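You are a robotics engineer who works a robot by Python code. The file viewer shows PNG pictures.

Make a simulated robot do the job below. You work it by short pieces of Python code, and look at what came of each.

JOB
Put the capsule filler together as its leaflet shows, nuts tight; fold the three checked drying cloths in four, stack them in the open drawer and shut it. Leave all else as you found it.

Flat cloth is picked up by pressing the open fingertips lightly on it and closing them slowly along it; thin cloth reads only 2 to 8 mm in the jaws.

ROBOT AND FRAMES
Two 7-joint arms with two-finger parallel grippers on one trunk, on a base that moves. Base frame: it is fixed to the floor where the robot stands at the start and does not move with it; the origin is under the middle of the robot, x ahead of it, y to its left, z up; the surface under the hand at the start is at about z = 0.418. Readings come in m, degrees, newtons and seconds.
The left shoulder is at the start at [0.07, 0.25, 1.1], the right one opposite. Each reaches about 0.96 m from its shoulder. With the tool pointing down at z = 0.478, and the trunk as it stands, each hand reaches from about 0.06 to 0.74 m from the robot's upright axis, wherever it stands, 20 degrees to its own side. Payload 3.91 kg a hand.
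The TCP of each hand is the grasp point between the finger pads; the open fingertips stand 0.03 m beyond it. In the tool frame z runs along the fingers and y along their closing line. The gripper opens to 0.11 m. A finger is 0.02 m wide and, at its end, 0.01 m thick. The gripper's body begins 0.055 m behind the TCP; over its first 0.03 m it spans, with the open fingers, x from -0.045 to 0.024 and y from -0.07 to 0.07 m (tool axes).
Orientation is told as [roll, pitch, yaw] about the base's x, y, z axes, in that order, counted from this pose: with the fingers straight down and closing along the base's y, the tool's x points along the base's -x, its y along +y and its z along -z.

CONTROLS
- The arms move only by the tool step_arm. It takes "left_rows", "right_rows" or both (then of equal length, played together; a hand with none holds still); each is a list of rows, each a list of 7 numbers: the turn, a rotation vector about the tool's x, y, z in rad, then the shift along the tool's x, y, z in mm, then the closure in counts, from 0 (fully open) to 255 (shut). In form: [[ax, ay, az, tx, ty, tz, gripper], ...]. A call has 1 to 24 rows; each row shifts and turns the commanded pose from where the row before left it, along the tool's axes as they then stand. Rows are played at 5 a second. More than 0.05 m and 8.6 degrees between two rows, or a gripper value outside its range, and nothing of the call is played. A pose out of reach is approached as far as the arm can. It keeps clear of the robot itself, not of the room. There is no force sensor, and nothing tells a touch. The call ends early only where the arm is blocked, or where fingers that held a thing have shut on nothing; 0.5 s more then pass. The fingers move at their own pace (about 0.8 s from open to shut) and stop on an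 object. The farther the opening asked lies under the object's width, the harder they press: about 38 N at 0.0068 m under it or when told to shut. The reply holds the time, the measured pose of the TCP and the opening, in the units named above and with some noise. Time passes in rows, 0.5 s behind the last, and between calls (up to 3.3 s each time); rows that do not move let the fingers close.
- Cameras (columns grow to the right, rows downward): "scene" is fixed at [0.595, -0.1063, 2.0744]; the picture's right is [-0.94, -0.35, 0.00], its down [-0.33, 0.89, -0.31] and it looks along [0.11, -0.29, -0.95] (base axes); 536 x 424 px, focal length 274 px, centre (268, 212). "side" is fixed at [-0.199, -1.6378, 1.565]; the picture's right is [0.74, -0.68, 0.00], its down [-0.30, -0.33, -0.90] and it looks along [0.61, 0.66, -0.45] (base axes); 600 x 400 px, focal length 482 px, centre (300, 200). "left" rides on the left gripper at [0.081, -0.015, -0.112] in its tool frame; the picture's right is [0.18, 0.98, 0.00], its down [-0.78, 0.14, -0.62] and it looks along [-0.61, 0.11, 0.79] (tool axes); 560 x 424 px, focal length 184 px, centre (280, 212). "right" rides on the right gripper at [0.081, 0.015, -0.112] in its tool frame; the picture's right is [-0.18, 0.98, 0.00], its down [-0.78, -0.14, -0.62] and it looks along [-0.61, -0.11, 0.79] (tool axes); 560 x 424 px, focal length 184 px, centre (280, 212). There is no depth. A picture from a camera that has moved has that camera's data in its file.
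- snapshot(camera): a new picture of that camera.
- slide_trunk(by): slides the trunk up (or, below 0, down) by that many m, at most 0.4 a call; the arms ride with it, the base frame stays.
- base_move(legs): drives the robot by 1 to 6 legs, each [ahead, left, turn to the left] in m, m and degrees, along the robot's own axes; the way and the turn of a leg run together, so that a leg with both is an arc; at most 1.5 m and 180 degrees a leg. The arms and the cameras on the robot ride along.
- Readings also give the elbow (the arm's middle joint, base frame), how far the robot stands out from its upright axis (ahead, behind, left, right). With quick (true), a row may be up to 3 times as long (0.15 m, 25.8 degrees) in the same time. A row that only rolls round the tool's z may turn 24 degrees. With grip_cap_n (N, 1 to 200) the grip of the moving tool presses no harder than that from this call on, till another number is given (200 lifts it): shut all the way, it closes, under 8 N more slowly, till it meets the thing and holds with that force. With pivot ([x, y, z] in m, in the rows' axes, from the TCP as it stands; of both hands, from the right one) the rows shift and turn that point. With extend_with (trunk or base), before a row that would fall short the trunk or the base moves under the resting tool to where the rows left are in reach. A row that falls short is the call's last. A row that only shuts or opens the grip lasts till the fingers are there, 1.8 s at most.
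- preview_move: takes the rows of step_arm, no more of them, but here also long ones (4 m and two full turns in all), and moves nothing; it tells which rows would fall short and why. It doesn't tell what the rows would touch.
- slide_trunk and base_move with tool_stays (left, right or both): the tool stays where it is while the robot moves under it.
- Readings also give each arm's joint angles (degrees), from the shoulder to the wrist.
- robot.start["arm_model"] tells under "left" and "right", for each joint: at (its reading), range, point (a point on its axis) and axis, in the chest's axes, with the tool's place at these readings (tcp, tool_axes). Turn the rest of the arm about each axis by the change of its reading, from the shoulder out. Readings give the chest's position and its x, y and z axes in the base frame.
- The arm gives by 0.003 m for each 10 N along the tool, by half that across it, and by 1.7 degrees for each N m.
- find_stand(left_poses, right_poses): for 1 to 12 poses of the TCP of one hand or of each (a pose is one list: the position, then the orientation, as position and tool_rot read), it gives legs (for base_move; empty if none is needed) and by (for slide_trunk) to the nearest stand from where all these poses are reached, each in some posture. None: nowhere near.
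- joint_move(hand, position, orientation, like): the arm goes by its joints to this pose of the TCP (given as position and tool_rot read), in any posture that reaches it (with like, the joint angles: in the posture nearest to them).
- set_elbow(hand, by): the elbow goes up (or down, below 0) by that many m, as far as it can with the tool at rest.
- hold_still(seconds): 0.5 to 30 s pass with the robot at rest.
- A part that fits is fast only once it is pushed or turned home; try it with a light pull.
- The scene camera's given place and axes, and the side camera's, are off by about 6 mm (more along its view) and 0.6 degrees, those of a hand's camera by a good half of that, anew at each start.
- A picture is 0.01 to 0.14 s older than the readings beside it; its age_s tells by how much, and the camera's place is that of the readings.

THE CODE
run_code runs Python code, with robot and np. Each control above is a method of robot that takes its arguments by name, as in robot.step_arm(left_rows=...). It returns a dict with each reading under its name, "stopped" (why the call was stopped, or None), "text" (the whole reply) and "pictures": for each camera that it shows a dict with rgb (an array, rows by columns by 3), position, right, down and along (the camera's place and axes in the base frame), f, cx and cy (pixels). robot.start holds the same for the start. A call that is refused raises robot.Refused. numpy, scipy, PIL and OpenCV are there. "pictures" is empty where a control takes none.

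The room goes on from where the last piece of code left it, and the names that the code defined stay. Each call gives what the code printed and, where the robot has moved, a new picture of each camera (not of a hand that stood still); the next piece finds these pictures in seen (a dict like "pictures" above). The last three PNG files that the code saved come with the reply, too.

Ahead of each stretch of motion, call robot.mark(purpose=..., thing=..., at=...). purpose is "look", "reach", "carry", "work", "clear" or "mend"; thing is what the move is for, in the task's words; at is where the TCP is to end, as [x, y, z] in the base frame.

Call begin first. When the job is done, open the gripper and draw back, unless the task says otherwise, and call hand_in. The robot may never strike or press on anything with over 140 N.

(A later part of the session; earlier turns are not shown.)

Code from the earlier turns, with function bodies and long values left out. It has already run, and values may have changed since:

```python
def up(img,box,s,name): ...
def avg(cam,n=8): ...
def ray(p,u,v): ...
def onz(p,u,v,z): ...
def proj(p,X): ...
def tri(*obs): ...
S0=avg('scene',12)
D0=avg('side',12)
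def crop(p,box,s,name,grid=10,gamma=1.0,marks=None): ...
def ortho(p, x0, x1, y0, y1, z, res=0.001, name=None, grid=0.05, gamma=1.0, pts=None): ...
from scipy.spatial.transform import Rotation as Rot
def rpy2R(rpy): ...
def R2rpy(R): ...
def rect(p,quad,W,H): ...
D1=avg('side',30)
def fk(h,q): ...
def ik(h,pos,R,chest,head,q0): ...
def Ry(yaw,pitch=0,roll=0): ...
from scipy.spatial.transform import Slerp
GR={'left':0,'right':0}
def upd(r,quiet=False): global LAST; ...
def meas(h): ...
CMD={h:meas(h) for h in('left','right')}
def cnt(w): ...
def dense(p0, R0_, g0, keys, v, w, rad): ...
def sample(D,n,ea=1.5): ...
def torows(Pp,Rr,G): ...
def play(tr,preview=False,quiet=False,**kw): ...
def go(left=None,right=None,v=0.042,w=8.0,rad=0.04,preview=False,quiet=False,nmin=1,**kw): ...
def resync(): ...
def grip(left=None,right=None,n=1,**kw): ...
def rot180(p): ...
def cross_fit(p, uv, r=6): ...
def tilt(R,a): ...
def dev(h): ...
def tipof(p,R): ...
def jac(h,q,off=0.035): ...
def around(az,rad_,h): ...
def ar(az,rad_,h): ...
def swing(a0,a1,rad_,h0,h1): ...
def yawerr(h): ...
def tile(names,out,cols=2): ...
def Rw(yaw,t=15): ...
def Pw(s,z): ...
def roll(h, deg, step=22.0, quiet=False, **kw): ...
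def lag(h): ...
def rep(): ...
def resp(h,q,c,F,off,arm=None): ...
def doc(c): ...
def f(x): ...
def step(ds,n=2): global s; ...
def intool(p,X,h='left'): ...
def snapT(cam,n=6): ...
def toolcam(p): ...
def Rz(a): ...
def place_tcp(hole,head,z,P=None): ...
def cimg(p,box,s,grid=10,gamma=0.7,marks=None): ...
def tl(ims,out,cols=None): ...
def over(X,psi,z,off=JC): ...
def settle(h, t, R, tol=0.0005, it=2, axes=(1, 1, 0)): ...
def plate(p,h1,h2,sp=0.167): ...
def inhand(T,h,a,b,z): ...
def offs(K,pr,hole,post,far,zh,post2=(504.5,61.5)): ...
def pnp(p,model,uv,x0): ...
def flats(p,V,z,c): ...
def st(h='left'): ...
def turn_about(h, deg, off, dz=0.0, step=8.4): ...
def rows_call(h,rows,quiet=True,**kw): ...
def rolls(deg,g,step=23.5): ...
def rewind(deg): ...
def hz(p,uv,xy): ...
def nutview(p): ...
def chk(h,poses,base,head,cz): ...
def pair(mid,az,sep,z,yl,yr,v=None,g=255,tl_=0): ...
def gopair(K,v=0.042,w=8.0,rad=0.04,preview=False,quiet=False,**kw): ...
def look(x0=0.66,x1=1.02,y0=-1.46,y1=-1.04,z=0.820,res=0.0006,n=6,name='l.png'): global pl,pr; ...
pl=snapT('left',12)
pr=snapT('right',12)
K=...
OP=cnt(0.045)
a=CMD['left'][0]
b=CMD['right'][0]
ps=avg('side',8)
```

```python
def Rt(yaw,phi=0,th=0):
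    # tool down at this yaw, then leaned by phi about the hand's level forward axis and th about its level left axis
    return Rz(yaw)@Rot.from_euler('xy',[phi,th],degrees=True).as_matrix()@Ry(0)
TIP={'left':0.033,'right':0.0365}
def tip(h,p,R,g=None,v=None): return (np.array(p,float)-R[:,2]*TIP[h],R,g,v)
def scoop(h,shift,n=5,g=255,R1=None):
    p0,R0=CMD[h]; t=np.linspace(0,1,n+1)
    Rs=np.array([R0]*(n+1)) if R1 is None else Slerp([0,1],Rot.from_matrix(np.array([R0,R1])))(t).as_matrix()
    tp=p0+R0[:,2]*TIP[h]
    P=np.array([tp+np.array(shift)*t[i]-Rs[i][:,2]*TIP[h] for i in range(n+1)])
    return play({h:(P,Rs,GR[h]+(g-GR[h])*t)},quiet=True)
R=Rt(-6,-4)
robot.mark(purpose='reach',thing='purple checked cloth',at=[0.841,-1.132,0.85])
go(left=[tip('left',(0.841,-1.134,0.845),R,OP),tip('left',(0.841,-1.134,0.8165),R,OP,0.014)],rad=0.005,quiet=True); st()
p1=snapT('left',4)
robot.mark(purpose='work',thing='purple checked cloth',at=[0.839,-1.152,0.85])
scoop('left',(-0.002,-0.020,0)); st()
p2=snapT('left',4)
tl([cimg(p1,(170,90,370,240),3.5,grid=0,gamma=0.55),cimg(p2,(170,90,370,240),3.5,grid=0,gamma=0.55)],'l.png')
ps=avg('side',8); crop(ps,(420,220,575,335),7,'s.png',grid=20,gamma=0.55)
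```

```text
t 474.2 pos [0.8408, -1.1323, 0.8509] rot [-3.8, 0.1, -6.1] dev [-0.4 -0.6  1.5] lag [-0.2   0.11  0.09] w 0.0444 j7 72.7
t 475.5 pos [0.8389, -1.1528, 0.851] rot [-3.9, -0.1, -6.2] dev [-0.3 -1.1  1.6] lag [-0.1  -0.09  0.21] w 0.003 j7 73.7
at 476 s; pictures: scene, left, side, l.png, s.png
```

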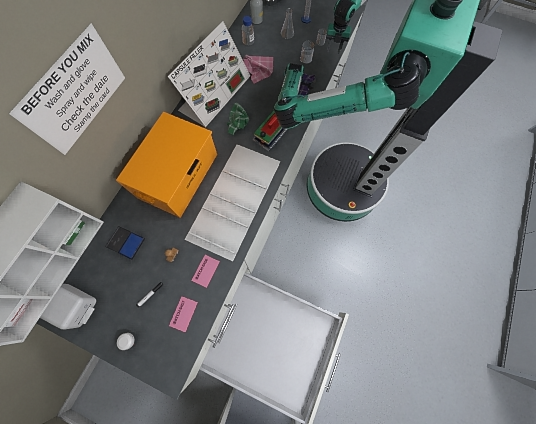

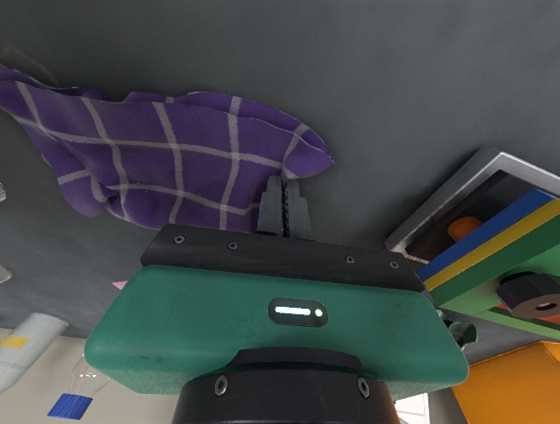

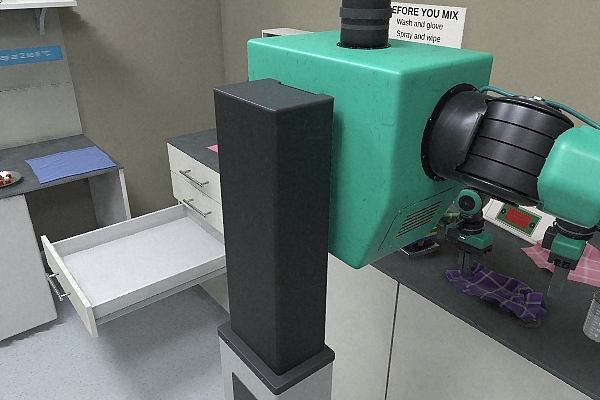

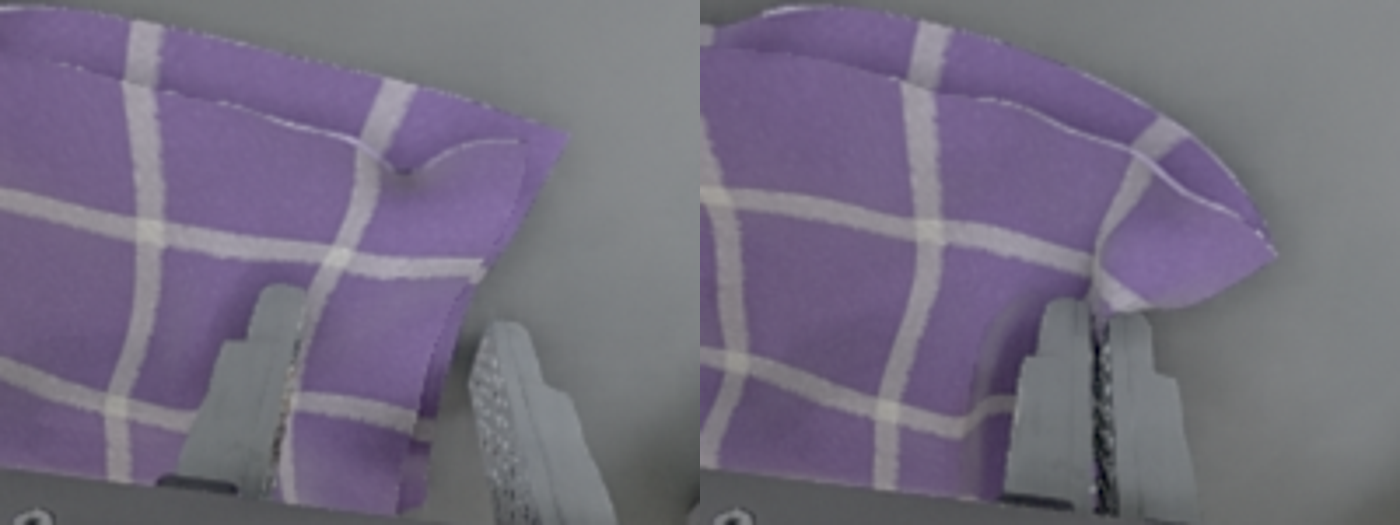

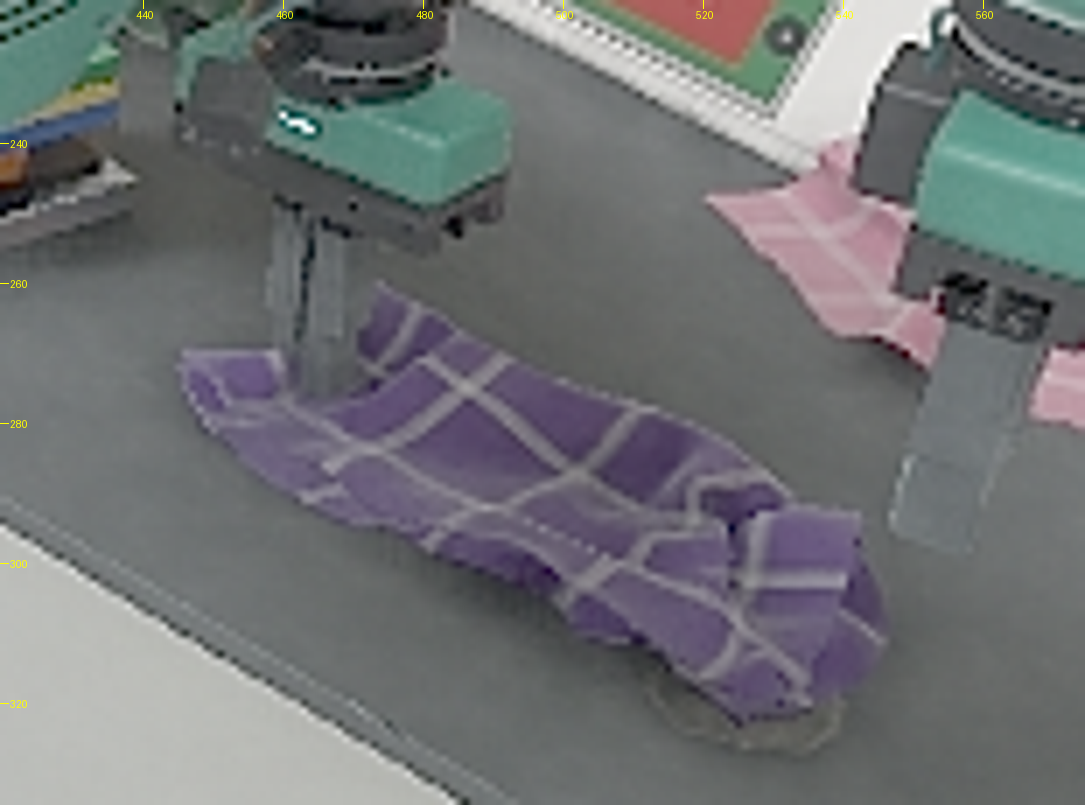

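```python
robot.mark(purpose='work',thing='purple checked cloth',at=[0.83,-1.32,0.89])
go(left=[tip('left',(0.838,-1.168,0.875),Rt(-6,0),255,0.025),tip('left',(0.834,-1.235,0.905),Rt(-5,10),255,0.025),tip('left',(0.829,-1.295,0.882),Rt(-4,20),255,0.025)],rad=0.03); 
look()
ps=avg('side',8); crop(ps,(420,210,600,335),6,'s.png',grid=20,gamma=0.55)
```

```text
t 478.0 stopped None
  left [0.828, -1.3068, 0.913] [20.2, -0.2, -4.1] 0.003 [70.1, -11.1, -105.3, 65.2, 72.8, -91.9, 81.4]
  right [0.7096, -1.4108, 1.0093] [-0.2, -0.1, 99.7] 0.045 [62.4, 58.6, -86.3, 130.7, 65.8, -84.2, -30.8]
  err left [-0.2 -0.5 -0. ] [ 0.19 -0.21 -0.1 ] rows 10
at 478 s; pictures: scene, left, side, l.png, s.png
```

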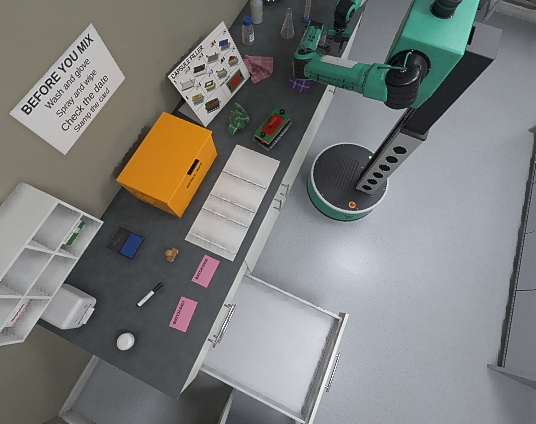

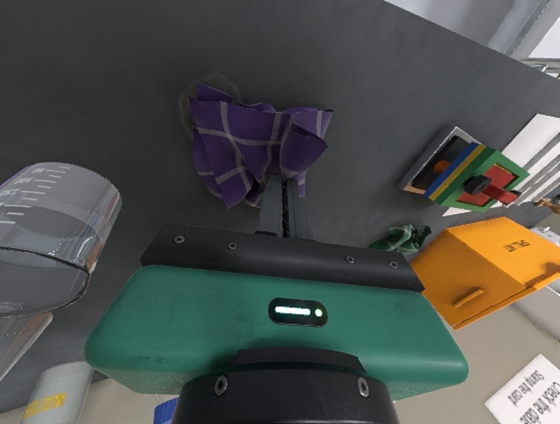

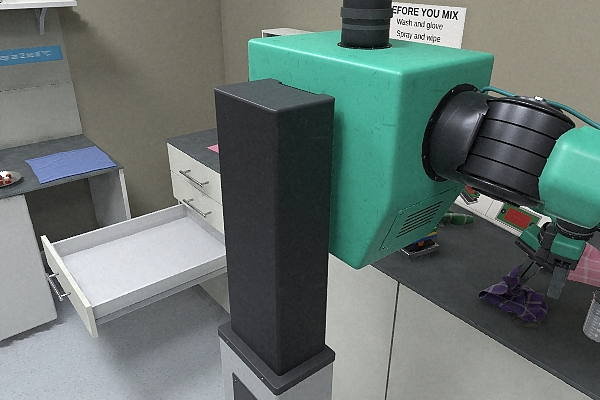

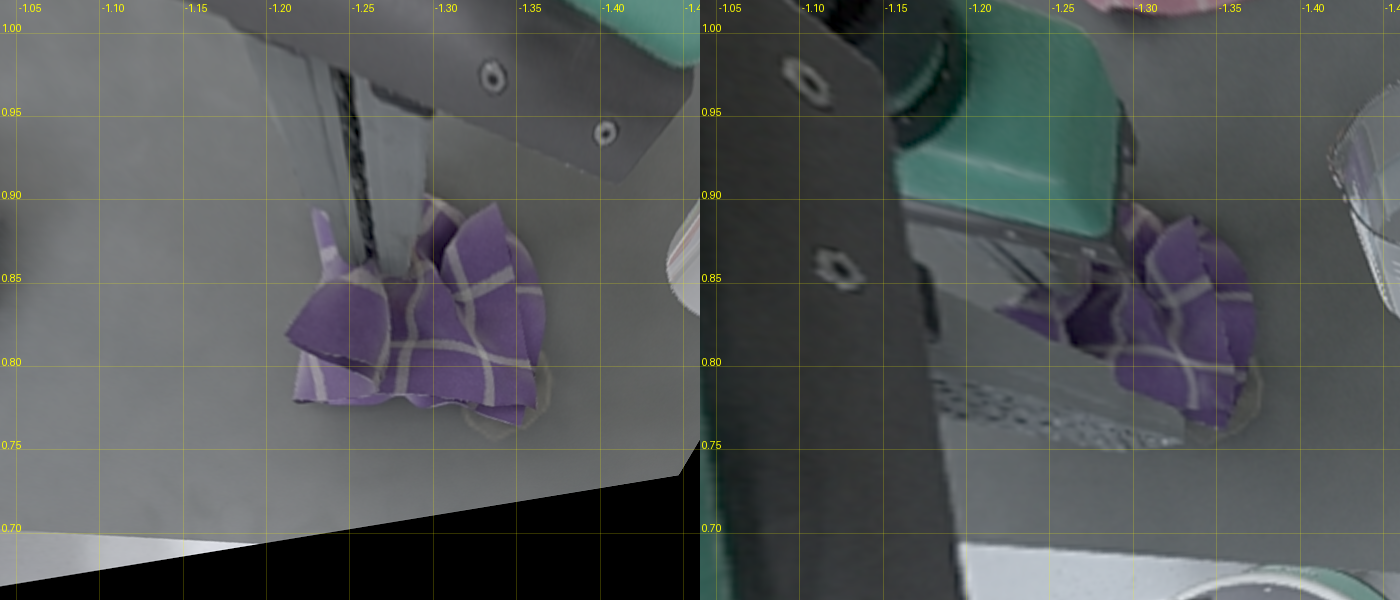

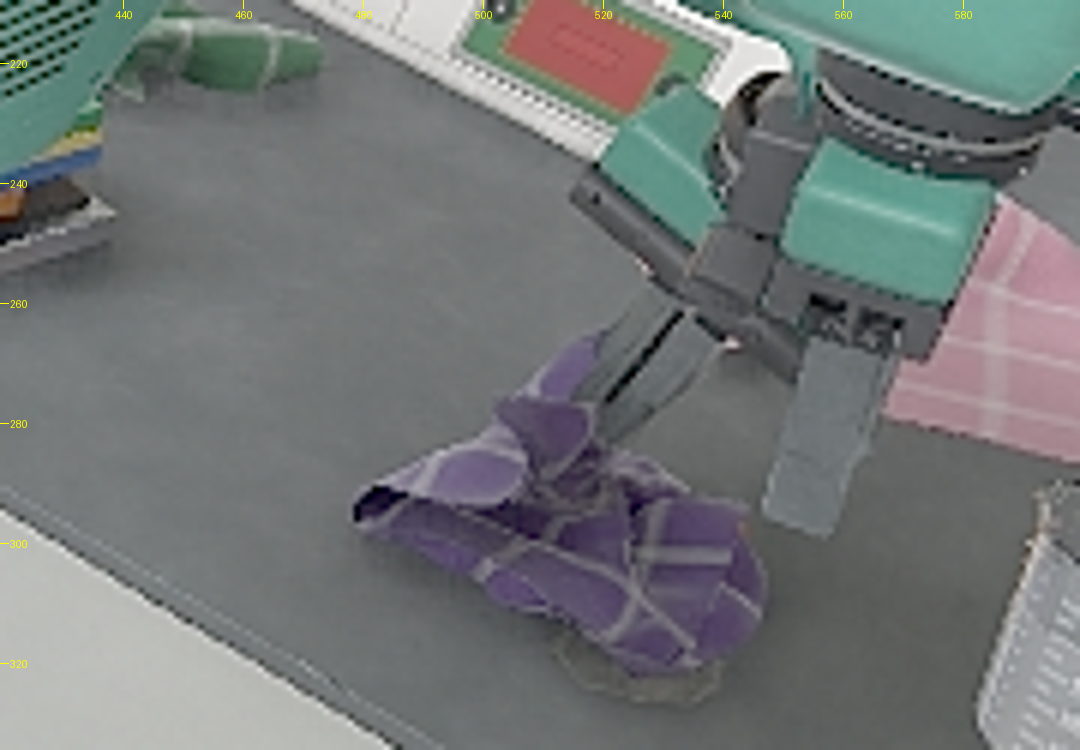

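```python
go(left=[tip('left',(0.827,-1.328,0.855),Rt(-4,20),255,0.02)],quiet=True)
robot.mark(purpose='clear',thing='purple checked cloth',at=[0.826,-1.35,0.94])
grip(left=cnt(0.03))
go(left=[tip('left',(0.826,-1.35,0.878),Rt(-4,16),cnt(0.04),0.02),tip('left',(0.828,-1.335,0.915),Rt(-4,8),cnt(0.05),0.03),tip('left',(0.834,-1.25,0.915),Rt(-4,-4),cnt(0.06))],rad=0.02)
look()
ps=avg('side',8); crop(ps,(420,210,600,335),6,'s.png',grid=20,gamma=0.55)
```

```text
t 480.0 stopped None
  left [0.8265, -1.3392, 0.8869] [17.4, 0.6, -5.7] 0.03 [66.8, -15.6, -105.2, 56.8, 71.5, -88.1, 76.7]
  right [0.7099, -1.4144, 1.0069] [0.3, 0.1, 99.5] 0.0447 [62.3, 58.8, -86.4, 130.2, 66.0, -84.2, -31.2]
t 482.0 stopped None
  left [0.8336, -1.2489, 0.9483] [-3.9, -0.3, -3.9] 0.0588 [70.7, 10.6, -97.6, 90.1, 70.7, -75.3, 82.5]
  right [0.7096, -1.4115, 1.009] [-0.1, -0.1, 100.2] 0.045 [62.5, 58.8, -86.3, 130.6, 66.0, -84.1, -31.4]
  err left [-0.6 -1.2  0.4] [ 0.08 -0.31  0.1 ] rows 7
at 482 s; pictures: scene, left, side, l.png, s.png
```

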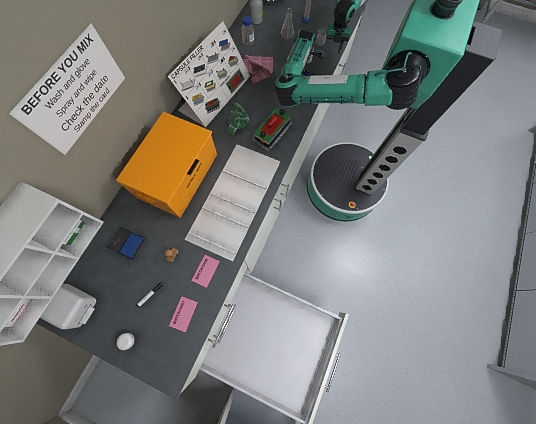

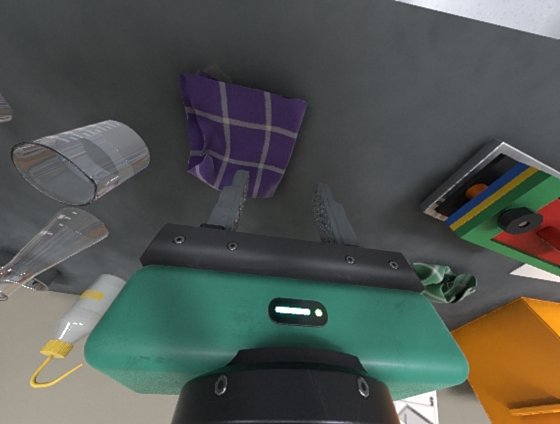

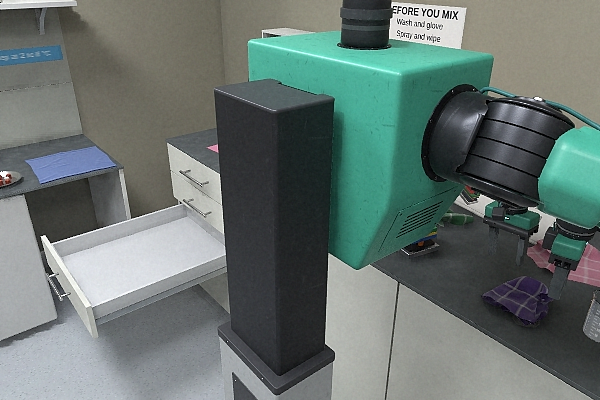

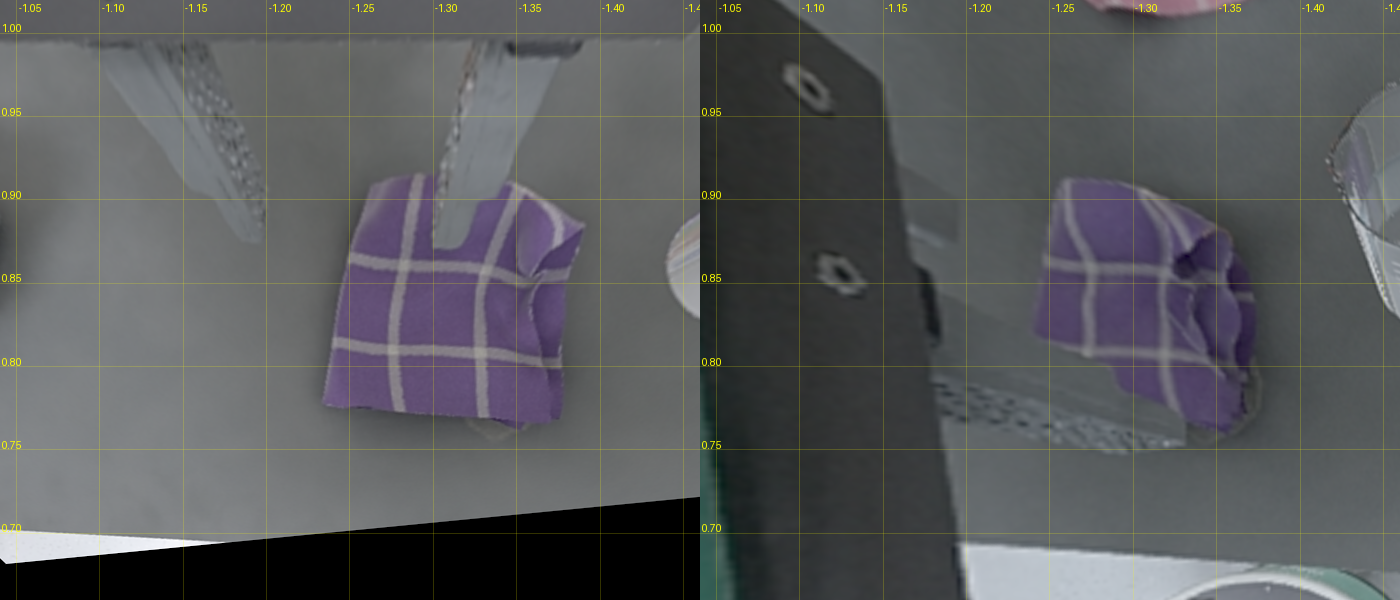

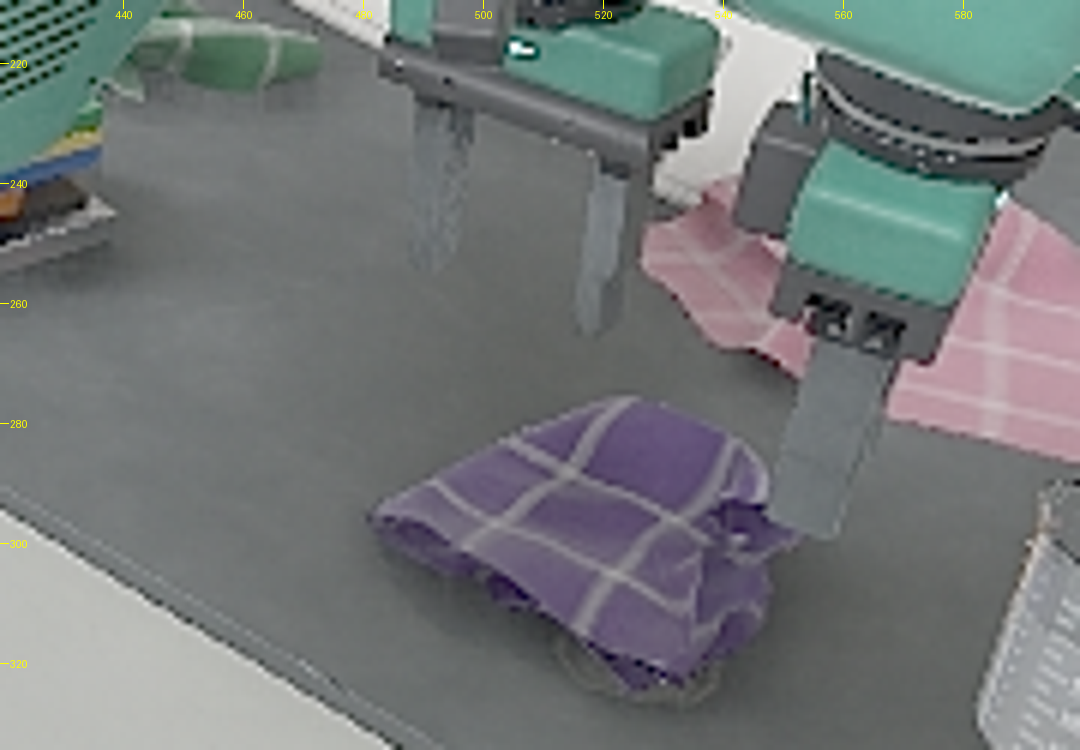

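```python
pl=snapT('left',12); pr=snapT('right',12); ps=avg('side',16)
tl([cimg(pl,(165,55,325,215),5,grid=10,gamma=0.55),cimg(pr,(170,145,270,245),8,grid=10,gamma=0.5)],'l.png')
crop(ps,(470,265,560,335),10,'s.png',grid=10,gamma=0.55)
```

```text
at 482 s; pictures: l.png, s.png
```

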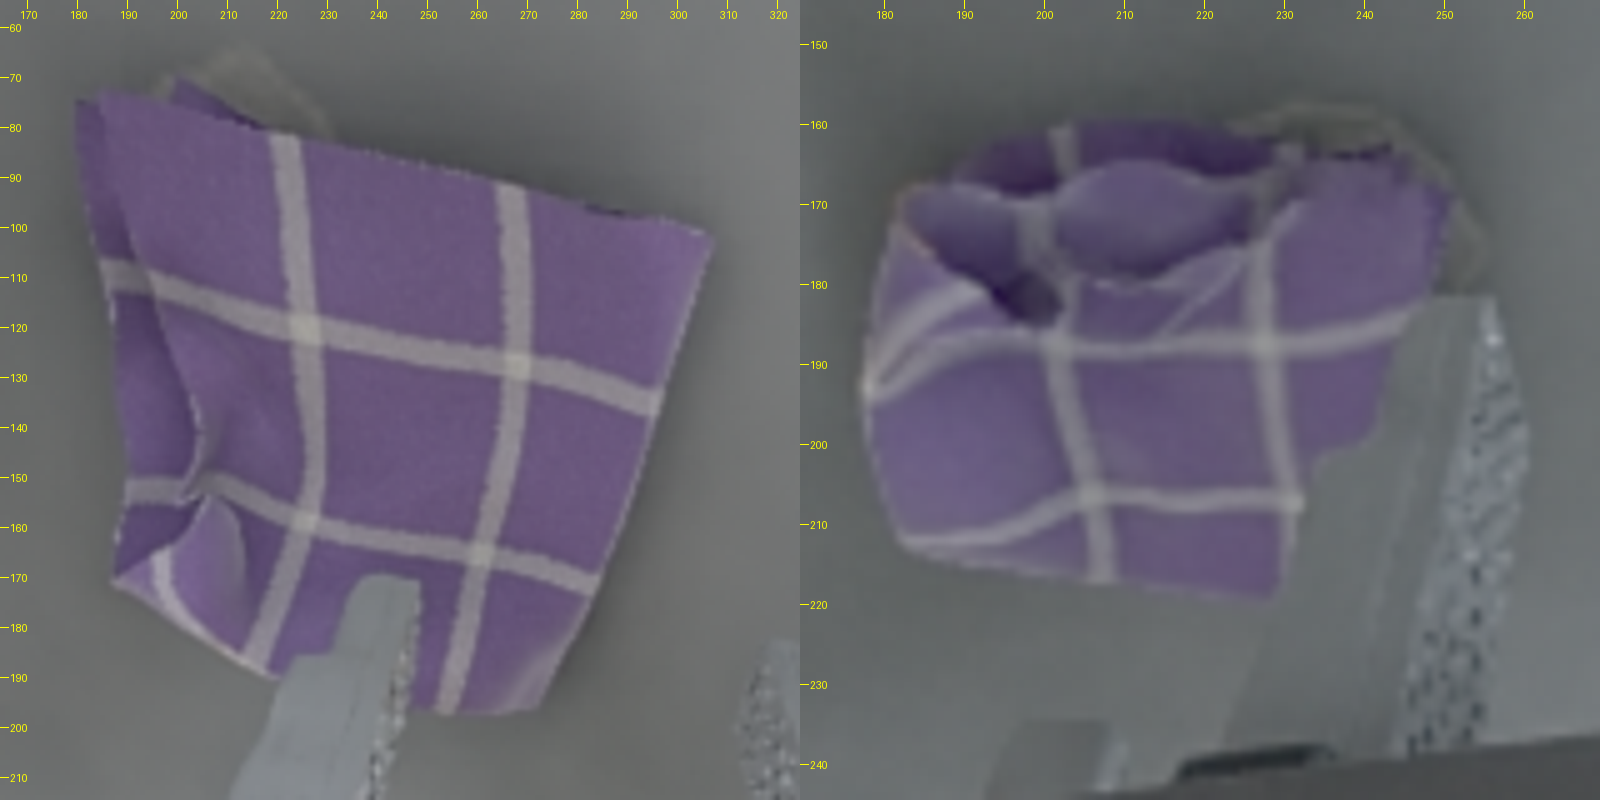

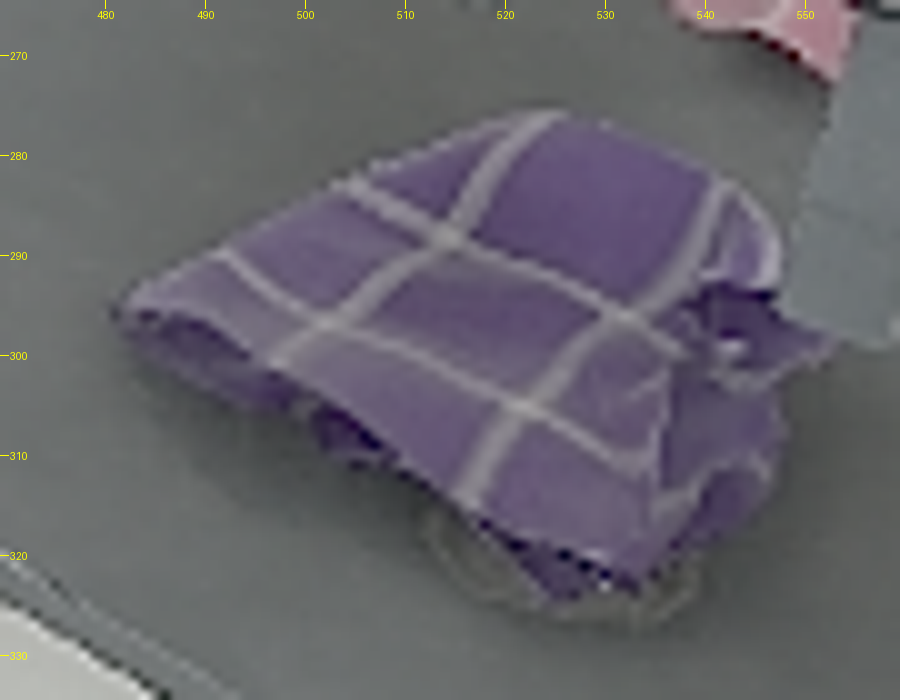

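```python
for a,b,c in [((226,121),(227.5,187.5),(521.5,305)),((267.5,127.5),(231,207),(502,296.7)),((226,159),(201,187.5),(531.5,296)),((261,165),(206,206.5),(514,288.3)),((254,197),(183,212),(524.5,275.8))]:
    print(tri((pl,*a),(pr,*b)),tri((pl,*a),(ps,*c)))
print(tri((pl,307,102),(ps,481,295.5)), tri((pl,272,196),(pr,184,213)))
crop(S0['side'] if 'side' in S0 else ps,(30,125,260,345),5,'s.png',grid=10,gamma=0.9)
crop(ps,(30,125,260,345),5,'t.png',grid=10,gamma=0.9)
print(type(S0),type(D0),type(D1), S0.keys() if isinstance(S0,dict) else '')
```

```text
(array([ 0.806 , -1.3242,  0.8296]), [0.001, 0.001]) (array([ 0.8061, -1.3231,  0.8322]), [0.0005, 0.0005])
(array([ 0.8086, -1.2757,  0.8236]), [0.0007, 0.0007]) (array([ 0.808 , -1.2747,  0.8279]), [0.0007, 0.0007])
(array([ 0.8519, -1.3264,  0.8332]), [0.0005, 0.0005]) (array([ 0.8511, -1.3255,  0.8363]), [0.0, 0.0])
(array([ 0.8558, -1.2807,  0.8286]), [0.0005, 0.0005]) (array([ 0.8548, -1.2805,  0.8325]), [0.0003, 0.0003])
(array([ 0.8913, -1.2849,  0.8523]), [0.0017, 0.0017]) (array([ 0.8922, -1.285 ,  0.8545]), [0.0004, 0.0004])
(array([ 0.7776, -1.2347,  0.825 ]), [0.0008, 0.0008]) (array([ 0.9058, -1.2621,  0.8252]), [0.0003, 0.0003])
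<class 'dict'> <class 'dict'> <class 'dict'> dict_keys(['position', 'right', 'down', 'along', 'f', 'cx', 'cy', 'age_s', 'rgb'])
at 482 s; pictures: s.png, t.png
```

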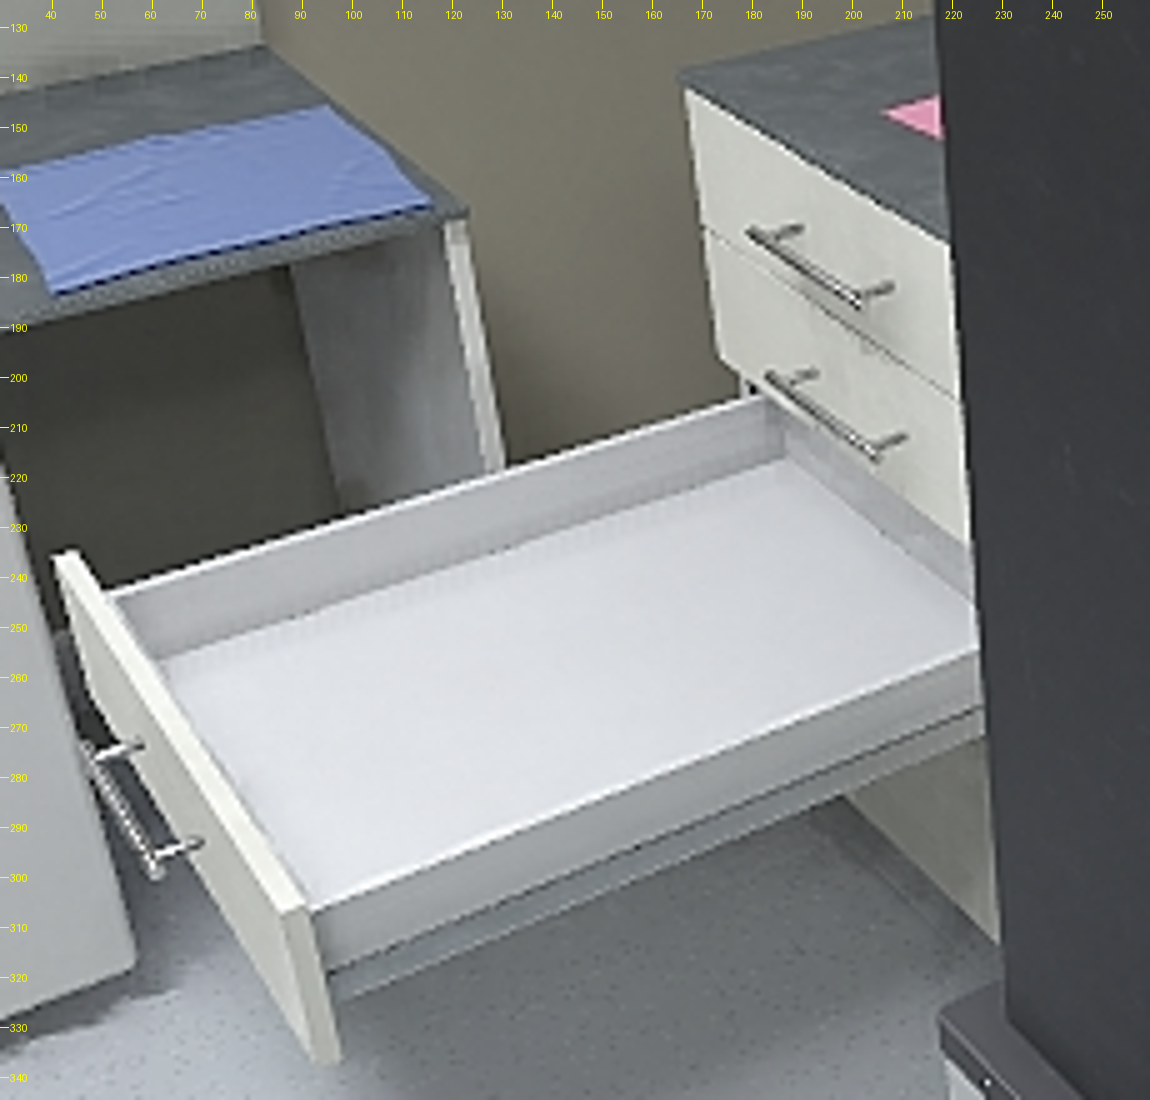

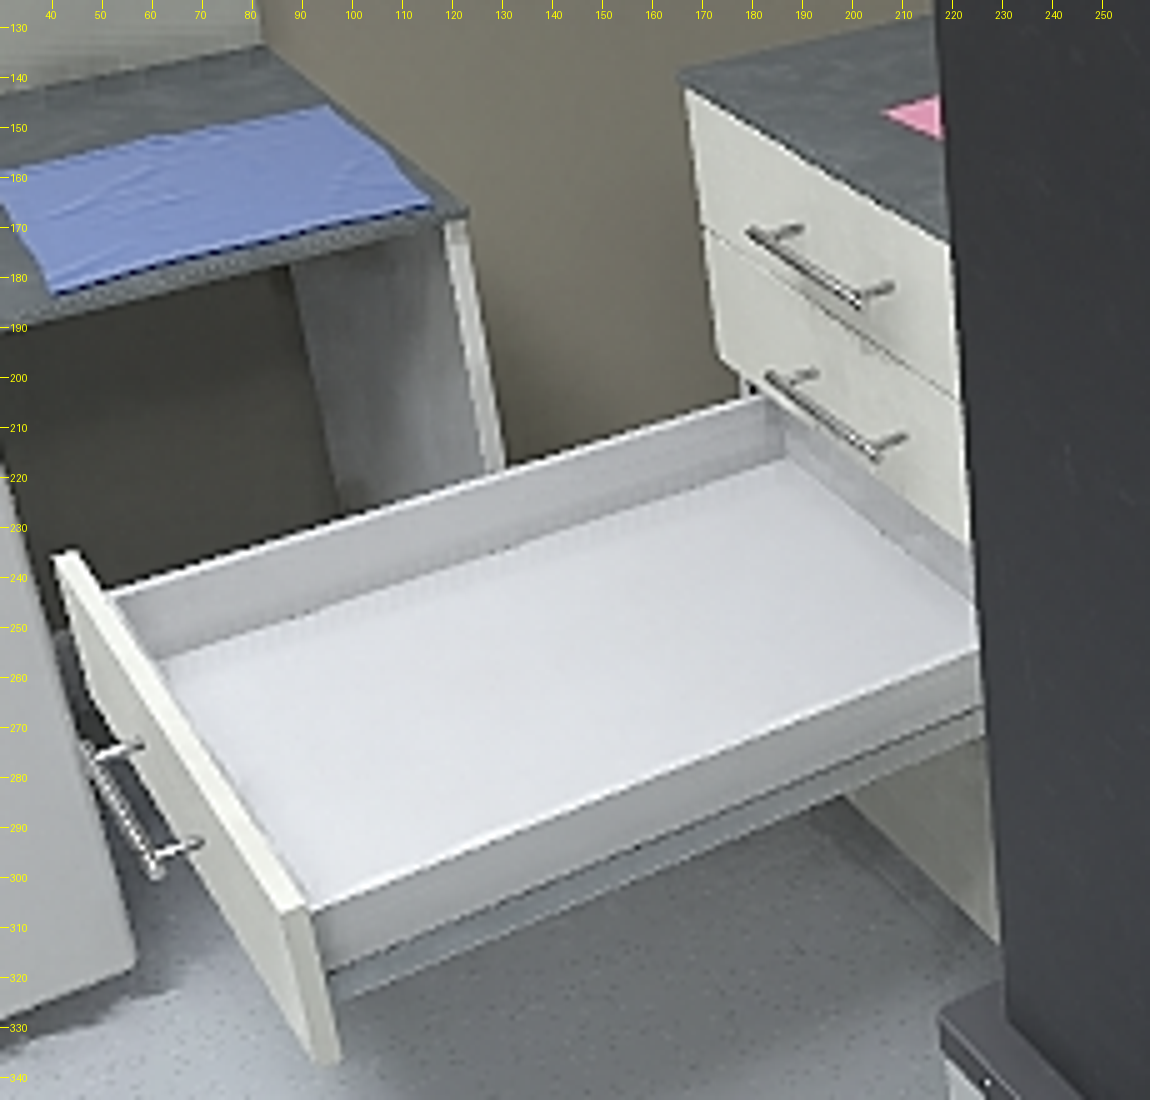

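```python
R=Rt(-12,-6); OP=cnt(0.05)
n_=np.array([np.sin(np.radians(12)),np.cos(np.radians(12)),0]) # outward normal of the spine
c=np.array([0.842,-1.2485,0])+n_*(0.005-0.025)
robot.mark(purpose='reach',thing='purple checked cloth',at=[float(c[0]),float(c[1]),0.851])
go(left=[tip('left',c+[0,0,0.85],R,OP),tip('left',c+[0,0,0.8175],R,OP,0.014)],rad=0.005,quiet=True); st()
p1=snapT('left',4)
robot.mark(purpose='work',thing='purple checked cloth',at=[float(c[0]-0.005),float(c[1]-0.021),0.851])
scoop('left',-n_*0.021); st()
p2=snapT('left',4)
tl([cimg(p1,(150,90,370,240),3.2,grid=0,gamma=0.55),cimg(p2,(150,90,370,240),3.2,grid=0,gamma=0.55)],'l.png')
ps=avg('side',8); crop(ps,(450,230,590,335),7,'s.png',grid=20,gamma=0.55)
```

```text
t 483.4 pos [0.8387, -1.2655, 0.8521] rot [-5.8, -0.1, -12.0] dev [ 0.1 -0.8  1.8] lag [-0.2  -0.1   0.01] w 0.0501 j7 68.6
t 484.8 pos [0.8336, -1.2865, 0.8514] rot [-5.6, 0.0, -12.1] dev [-0.6 -1.3  1.1] lag [-0.4   0.01  0.1 ] w 0.0069 j7 69.0
at 485 s; pictures: scene, left, side, l.png, s.png
```

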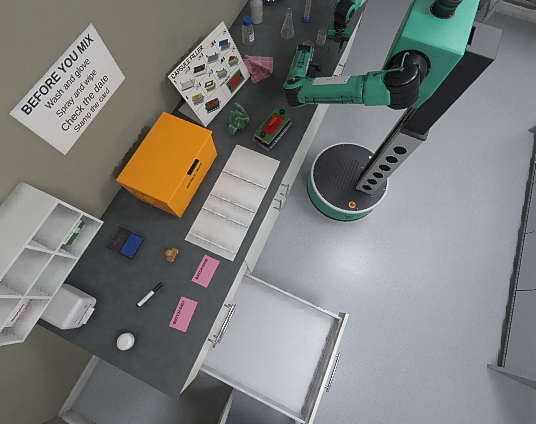

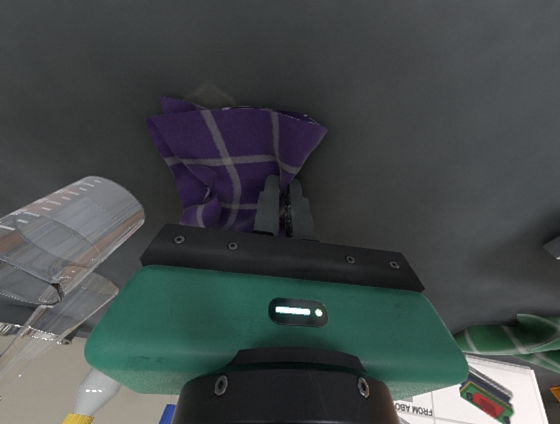

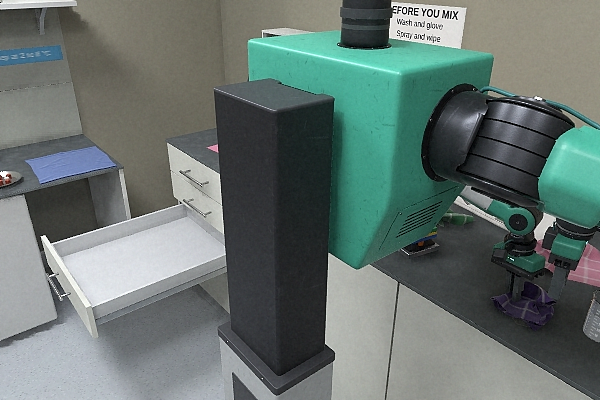

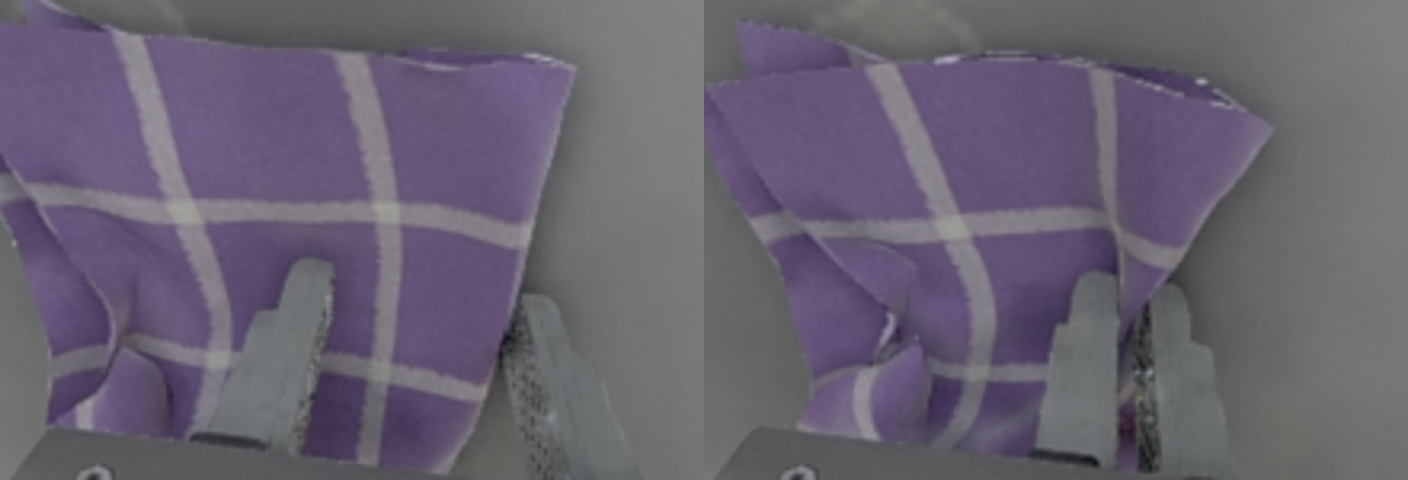

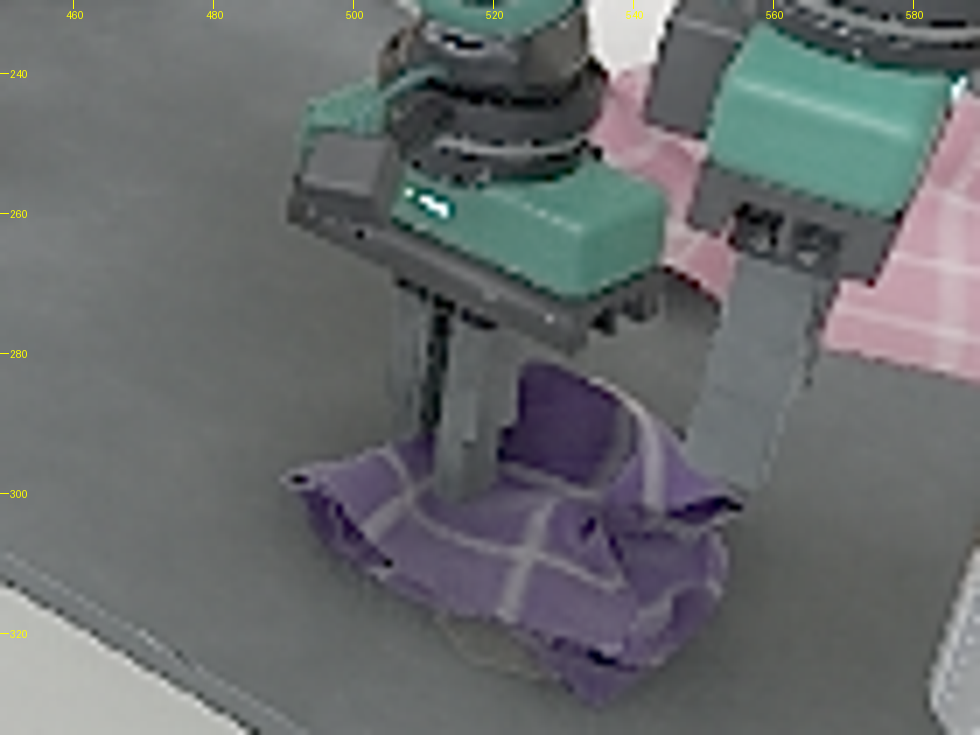

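```python
robot.mark(purpose='carry',thing='purple checked cloth',at=[0.47,-0.03,0.46])
go(left=[tip('left',(0.834,-1.283,0.87),Rt(-12,-3),255,0.025),tip('left',(0.80,-1.23,0.965),Rt(-8,0),255,0.03)],rad=0.03,quiet=True); st()
pl=snapT('left',6); ps=avg('side',8); pr=snapT('right',6)
tl([cimg(pl,(180,90,380,240),3.5,grid=0,gamma=0.55),cimg(ps,(430,200,570,320),5,grid=0,gamma=0.55)],'l.png')
```

```text
t 486.9 pos [0.7991, -1.2307, 0.9985] rot [0.1, 0.0, -8.0] dev [-0.9 -0.7  0.5] lag [-0.1  0.  -0. ] w 0.0066 j7 85.2
at 489 s; pictures: scene, left, side, l.png
```

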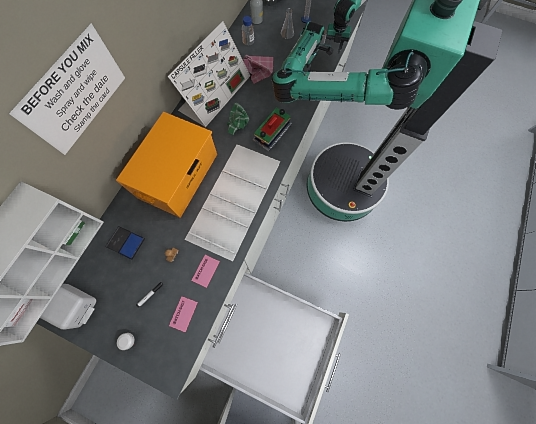

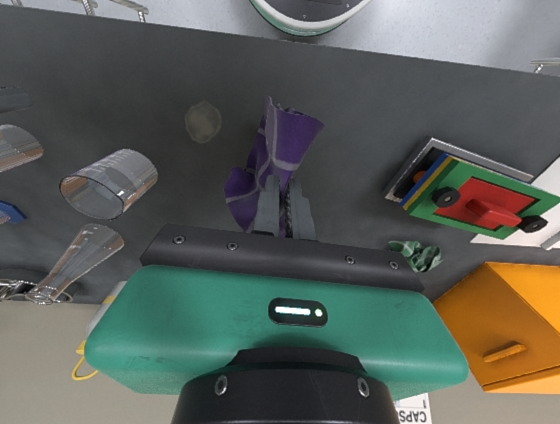

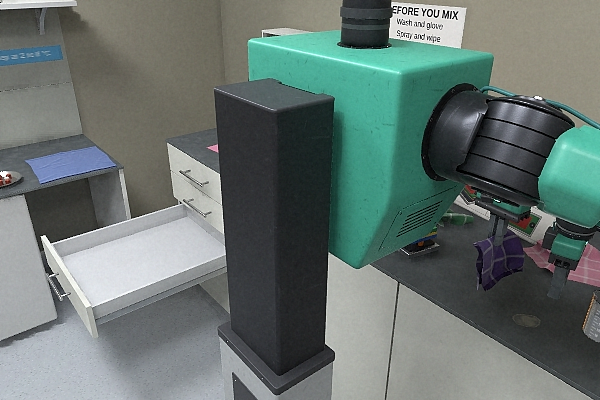

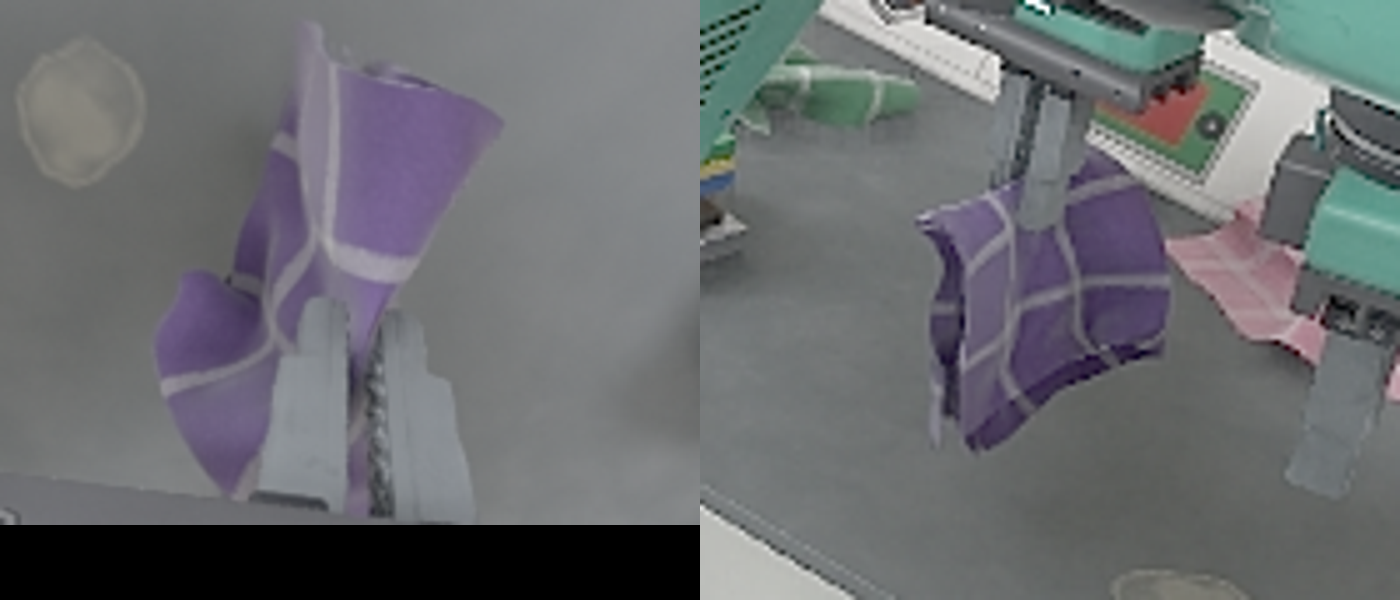

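```python
KL=[((0.69,-1.10,1.02),Ry(-6),255),((0.61,-0.78,0.98),Ry(-4),255),((0.44,-0.585,0.86),Ry(-4),255)]
KR=[((0.76,-1.44,1.09),Ry(85),cnt(0.042)),((0.88,-1.44,1.14),Ry(60),cnt(0.042))]
go(left=KL,right=KR,rad=0.08,preview=True)
r=go(left=KL,right=KR,rad=0.08,v=0.045); print(r['left_elbow'],r['right_elbow'],r['stands out'])
PK=snapT('right',8)
if not r['stopped']:
    r=upd(robot.base_move(legs=[[0,0.53,0]])); print(r['robot x, y, heading'])
    if not r['stopped']:
        r=upd(robot.slide_trunk(by=-0.10)); print(r['chest position'],r['left_elbow'],r['right_elbow'])
    resync()
```

```text
21 rows: every row is in reach
t 493.6 stopped None
  left [0.4411, -0.5854, 0.8598] [0.1, 0.0, -3.9] 0.0066 [52.3, 107.0, -130.7, 117.2, 37.6, -20.8, 42.9]
  right [0.8798, -1.4408, 1.1402] [0.0, 0.2, 60.1] 0.042 [77.1, 49.6, -75.8, 105.0, 82.9, -96.3, -10.0]
  err left [ 1.1 -0.4 -0.2] [ 0.1  -0.01  0.1 ] rows 19
  err right [-0.2 -0.8  0.2] [-0.17  0.1   0.1 ] rows 19
[0.3491, -0.5101, 1.402] [0.6259, -1.711, 1.294] [0.63, 0.29, 0.71, 0.62]
t 497.0 stopped None
  left [0.4723, -0.0526, 0.861] [0.1, 0.0, -3.6] 0.0066 [52.4, 107.1, -130.7, 117.3, 37.5, -20.9, 43.0]
  right [0.916, -0.9057, 1.1387] [0.0, 0.1, 60.4] 0.042 [77.0, 49.6, -75.9, 105.0, 82.8, -96.2, -10.1]
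[0.3589, -0.6136, -3.5]
t 498.9 stopped None
  left [0.4715, -0.0518, 0.7611] [0.1, 0.0, -3.6] 0.0066 [52.6, 107.1, -130.9, 117.3, 37.6, -20.9, 42.7]
  right [0.9162, -0.9046, 1.0395] [0.0, 0.2, 60.4] 0.042 [76.9, 49.5, -75.8, 104.9, 82.7, -96.3, -10.1]
[0.3621, -0.613, 1.2501] [0.3794, 0.0232, 1.303] [0.6639, -1.175, 1.1931]
at 499 s; pictures: scene, right, left, side
```

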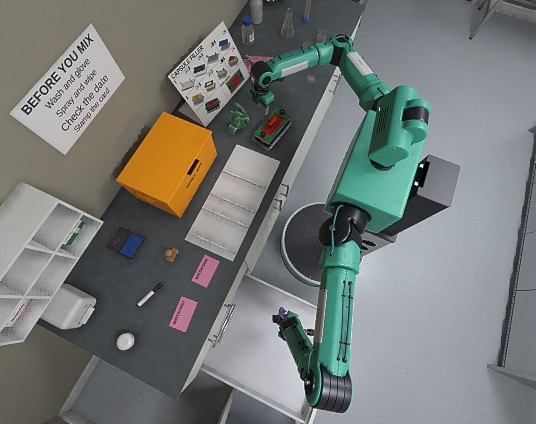

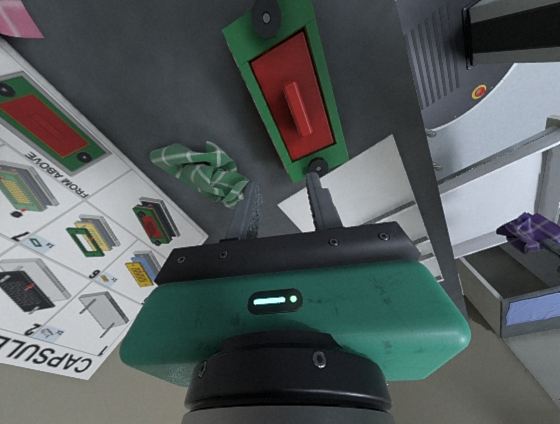

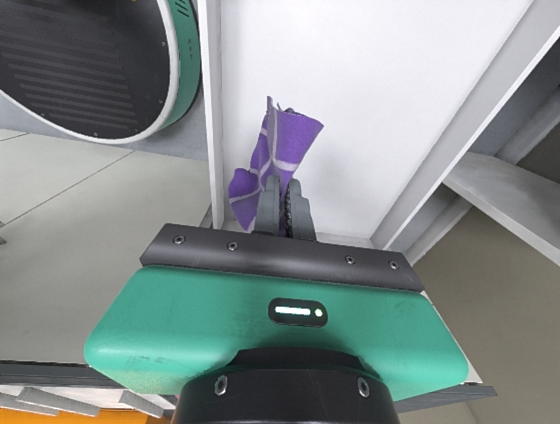

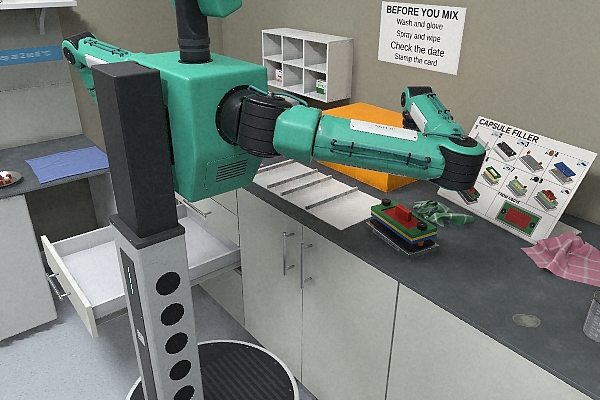

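```python
robot.mark(purpose='carry',thing='purple checked cloth',at=[0.472,-0.022,0.46])
KL=[tip('left',(0.467,-0.095,0.53),Rt(-4,-18),255),tip('left',(0.469,-0.062,0.475),Rt(-4,-18),255,0.025),tip('left',(0.472,-0.028,0.44),Rt(-4,-10),255,0.02),tip('left',(0.472,-0.025,0.428),Rt(-4,-6),255,0.012)]
go(left=KL,rad=0.02,preview=True)
r=go(left=KL,rad=0.02); print(r['left_elbow'],r['chest position'])
pl=snapT('left',6); ps=avg('side',8); pc=avg('scene',8)
tl([cimg(pl,(150,80,380,240),3.2,grid=0,gamma=0.8),cimg(pc,(255,280,325,350),7,grid=0,gamma=0.8)],'l.png')
```

```text
13 rows: every row is in reach
t 503.8 stopped None
  left [0.4724, -0.0207, 0.4598] [-5.9, 0.0, -4.3] 0.0066 [-7.0, 56.9, -75.4, 54.0, -34.3, 10.6, 115.7]
  right [0.916, -0.9045, 1.039] [0.0, 0.2, 60.5] 0.042 [76.9, 49.6, -75.8, 105.0, 82.8, -96.3, -10.1]
  err left [ 0.2  0.9 -1. ] [ 0.1  -0.01 -0.3 ] rows 13
[0.4421, -0.0431, 1.0169] [0.3626, -0.6132, 1.2496]
at 504 s; pictures: scene, left, side, l.png
```

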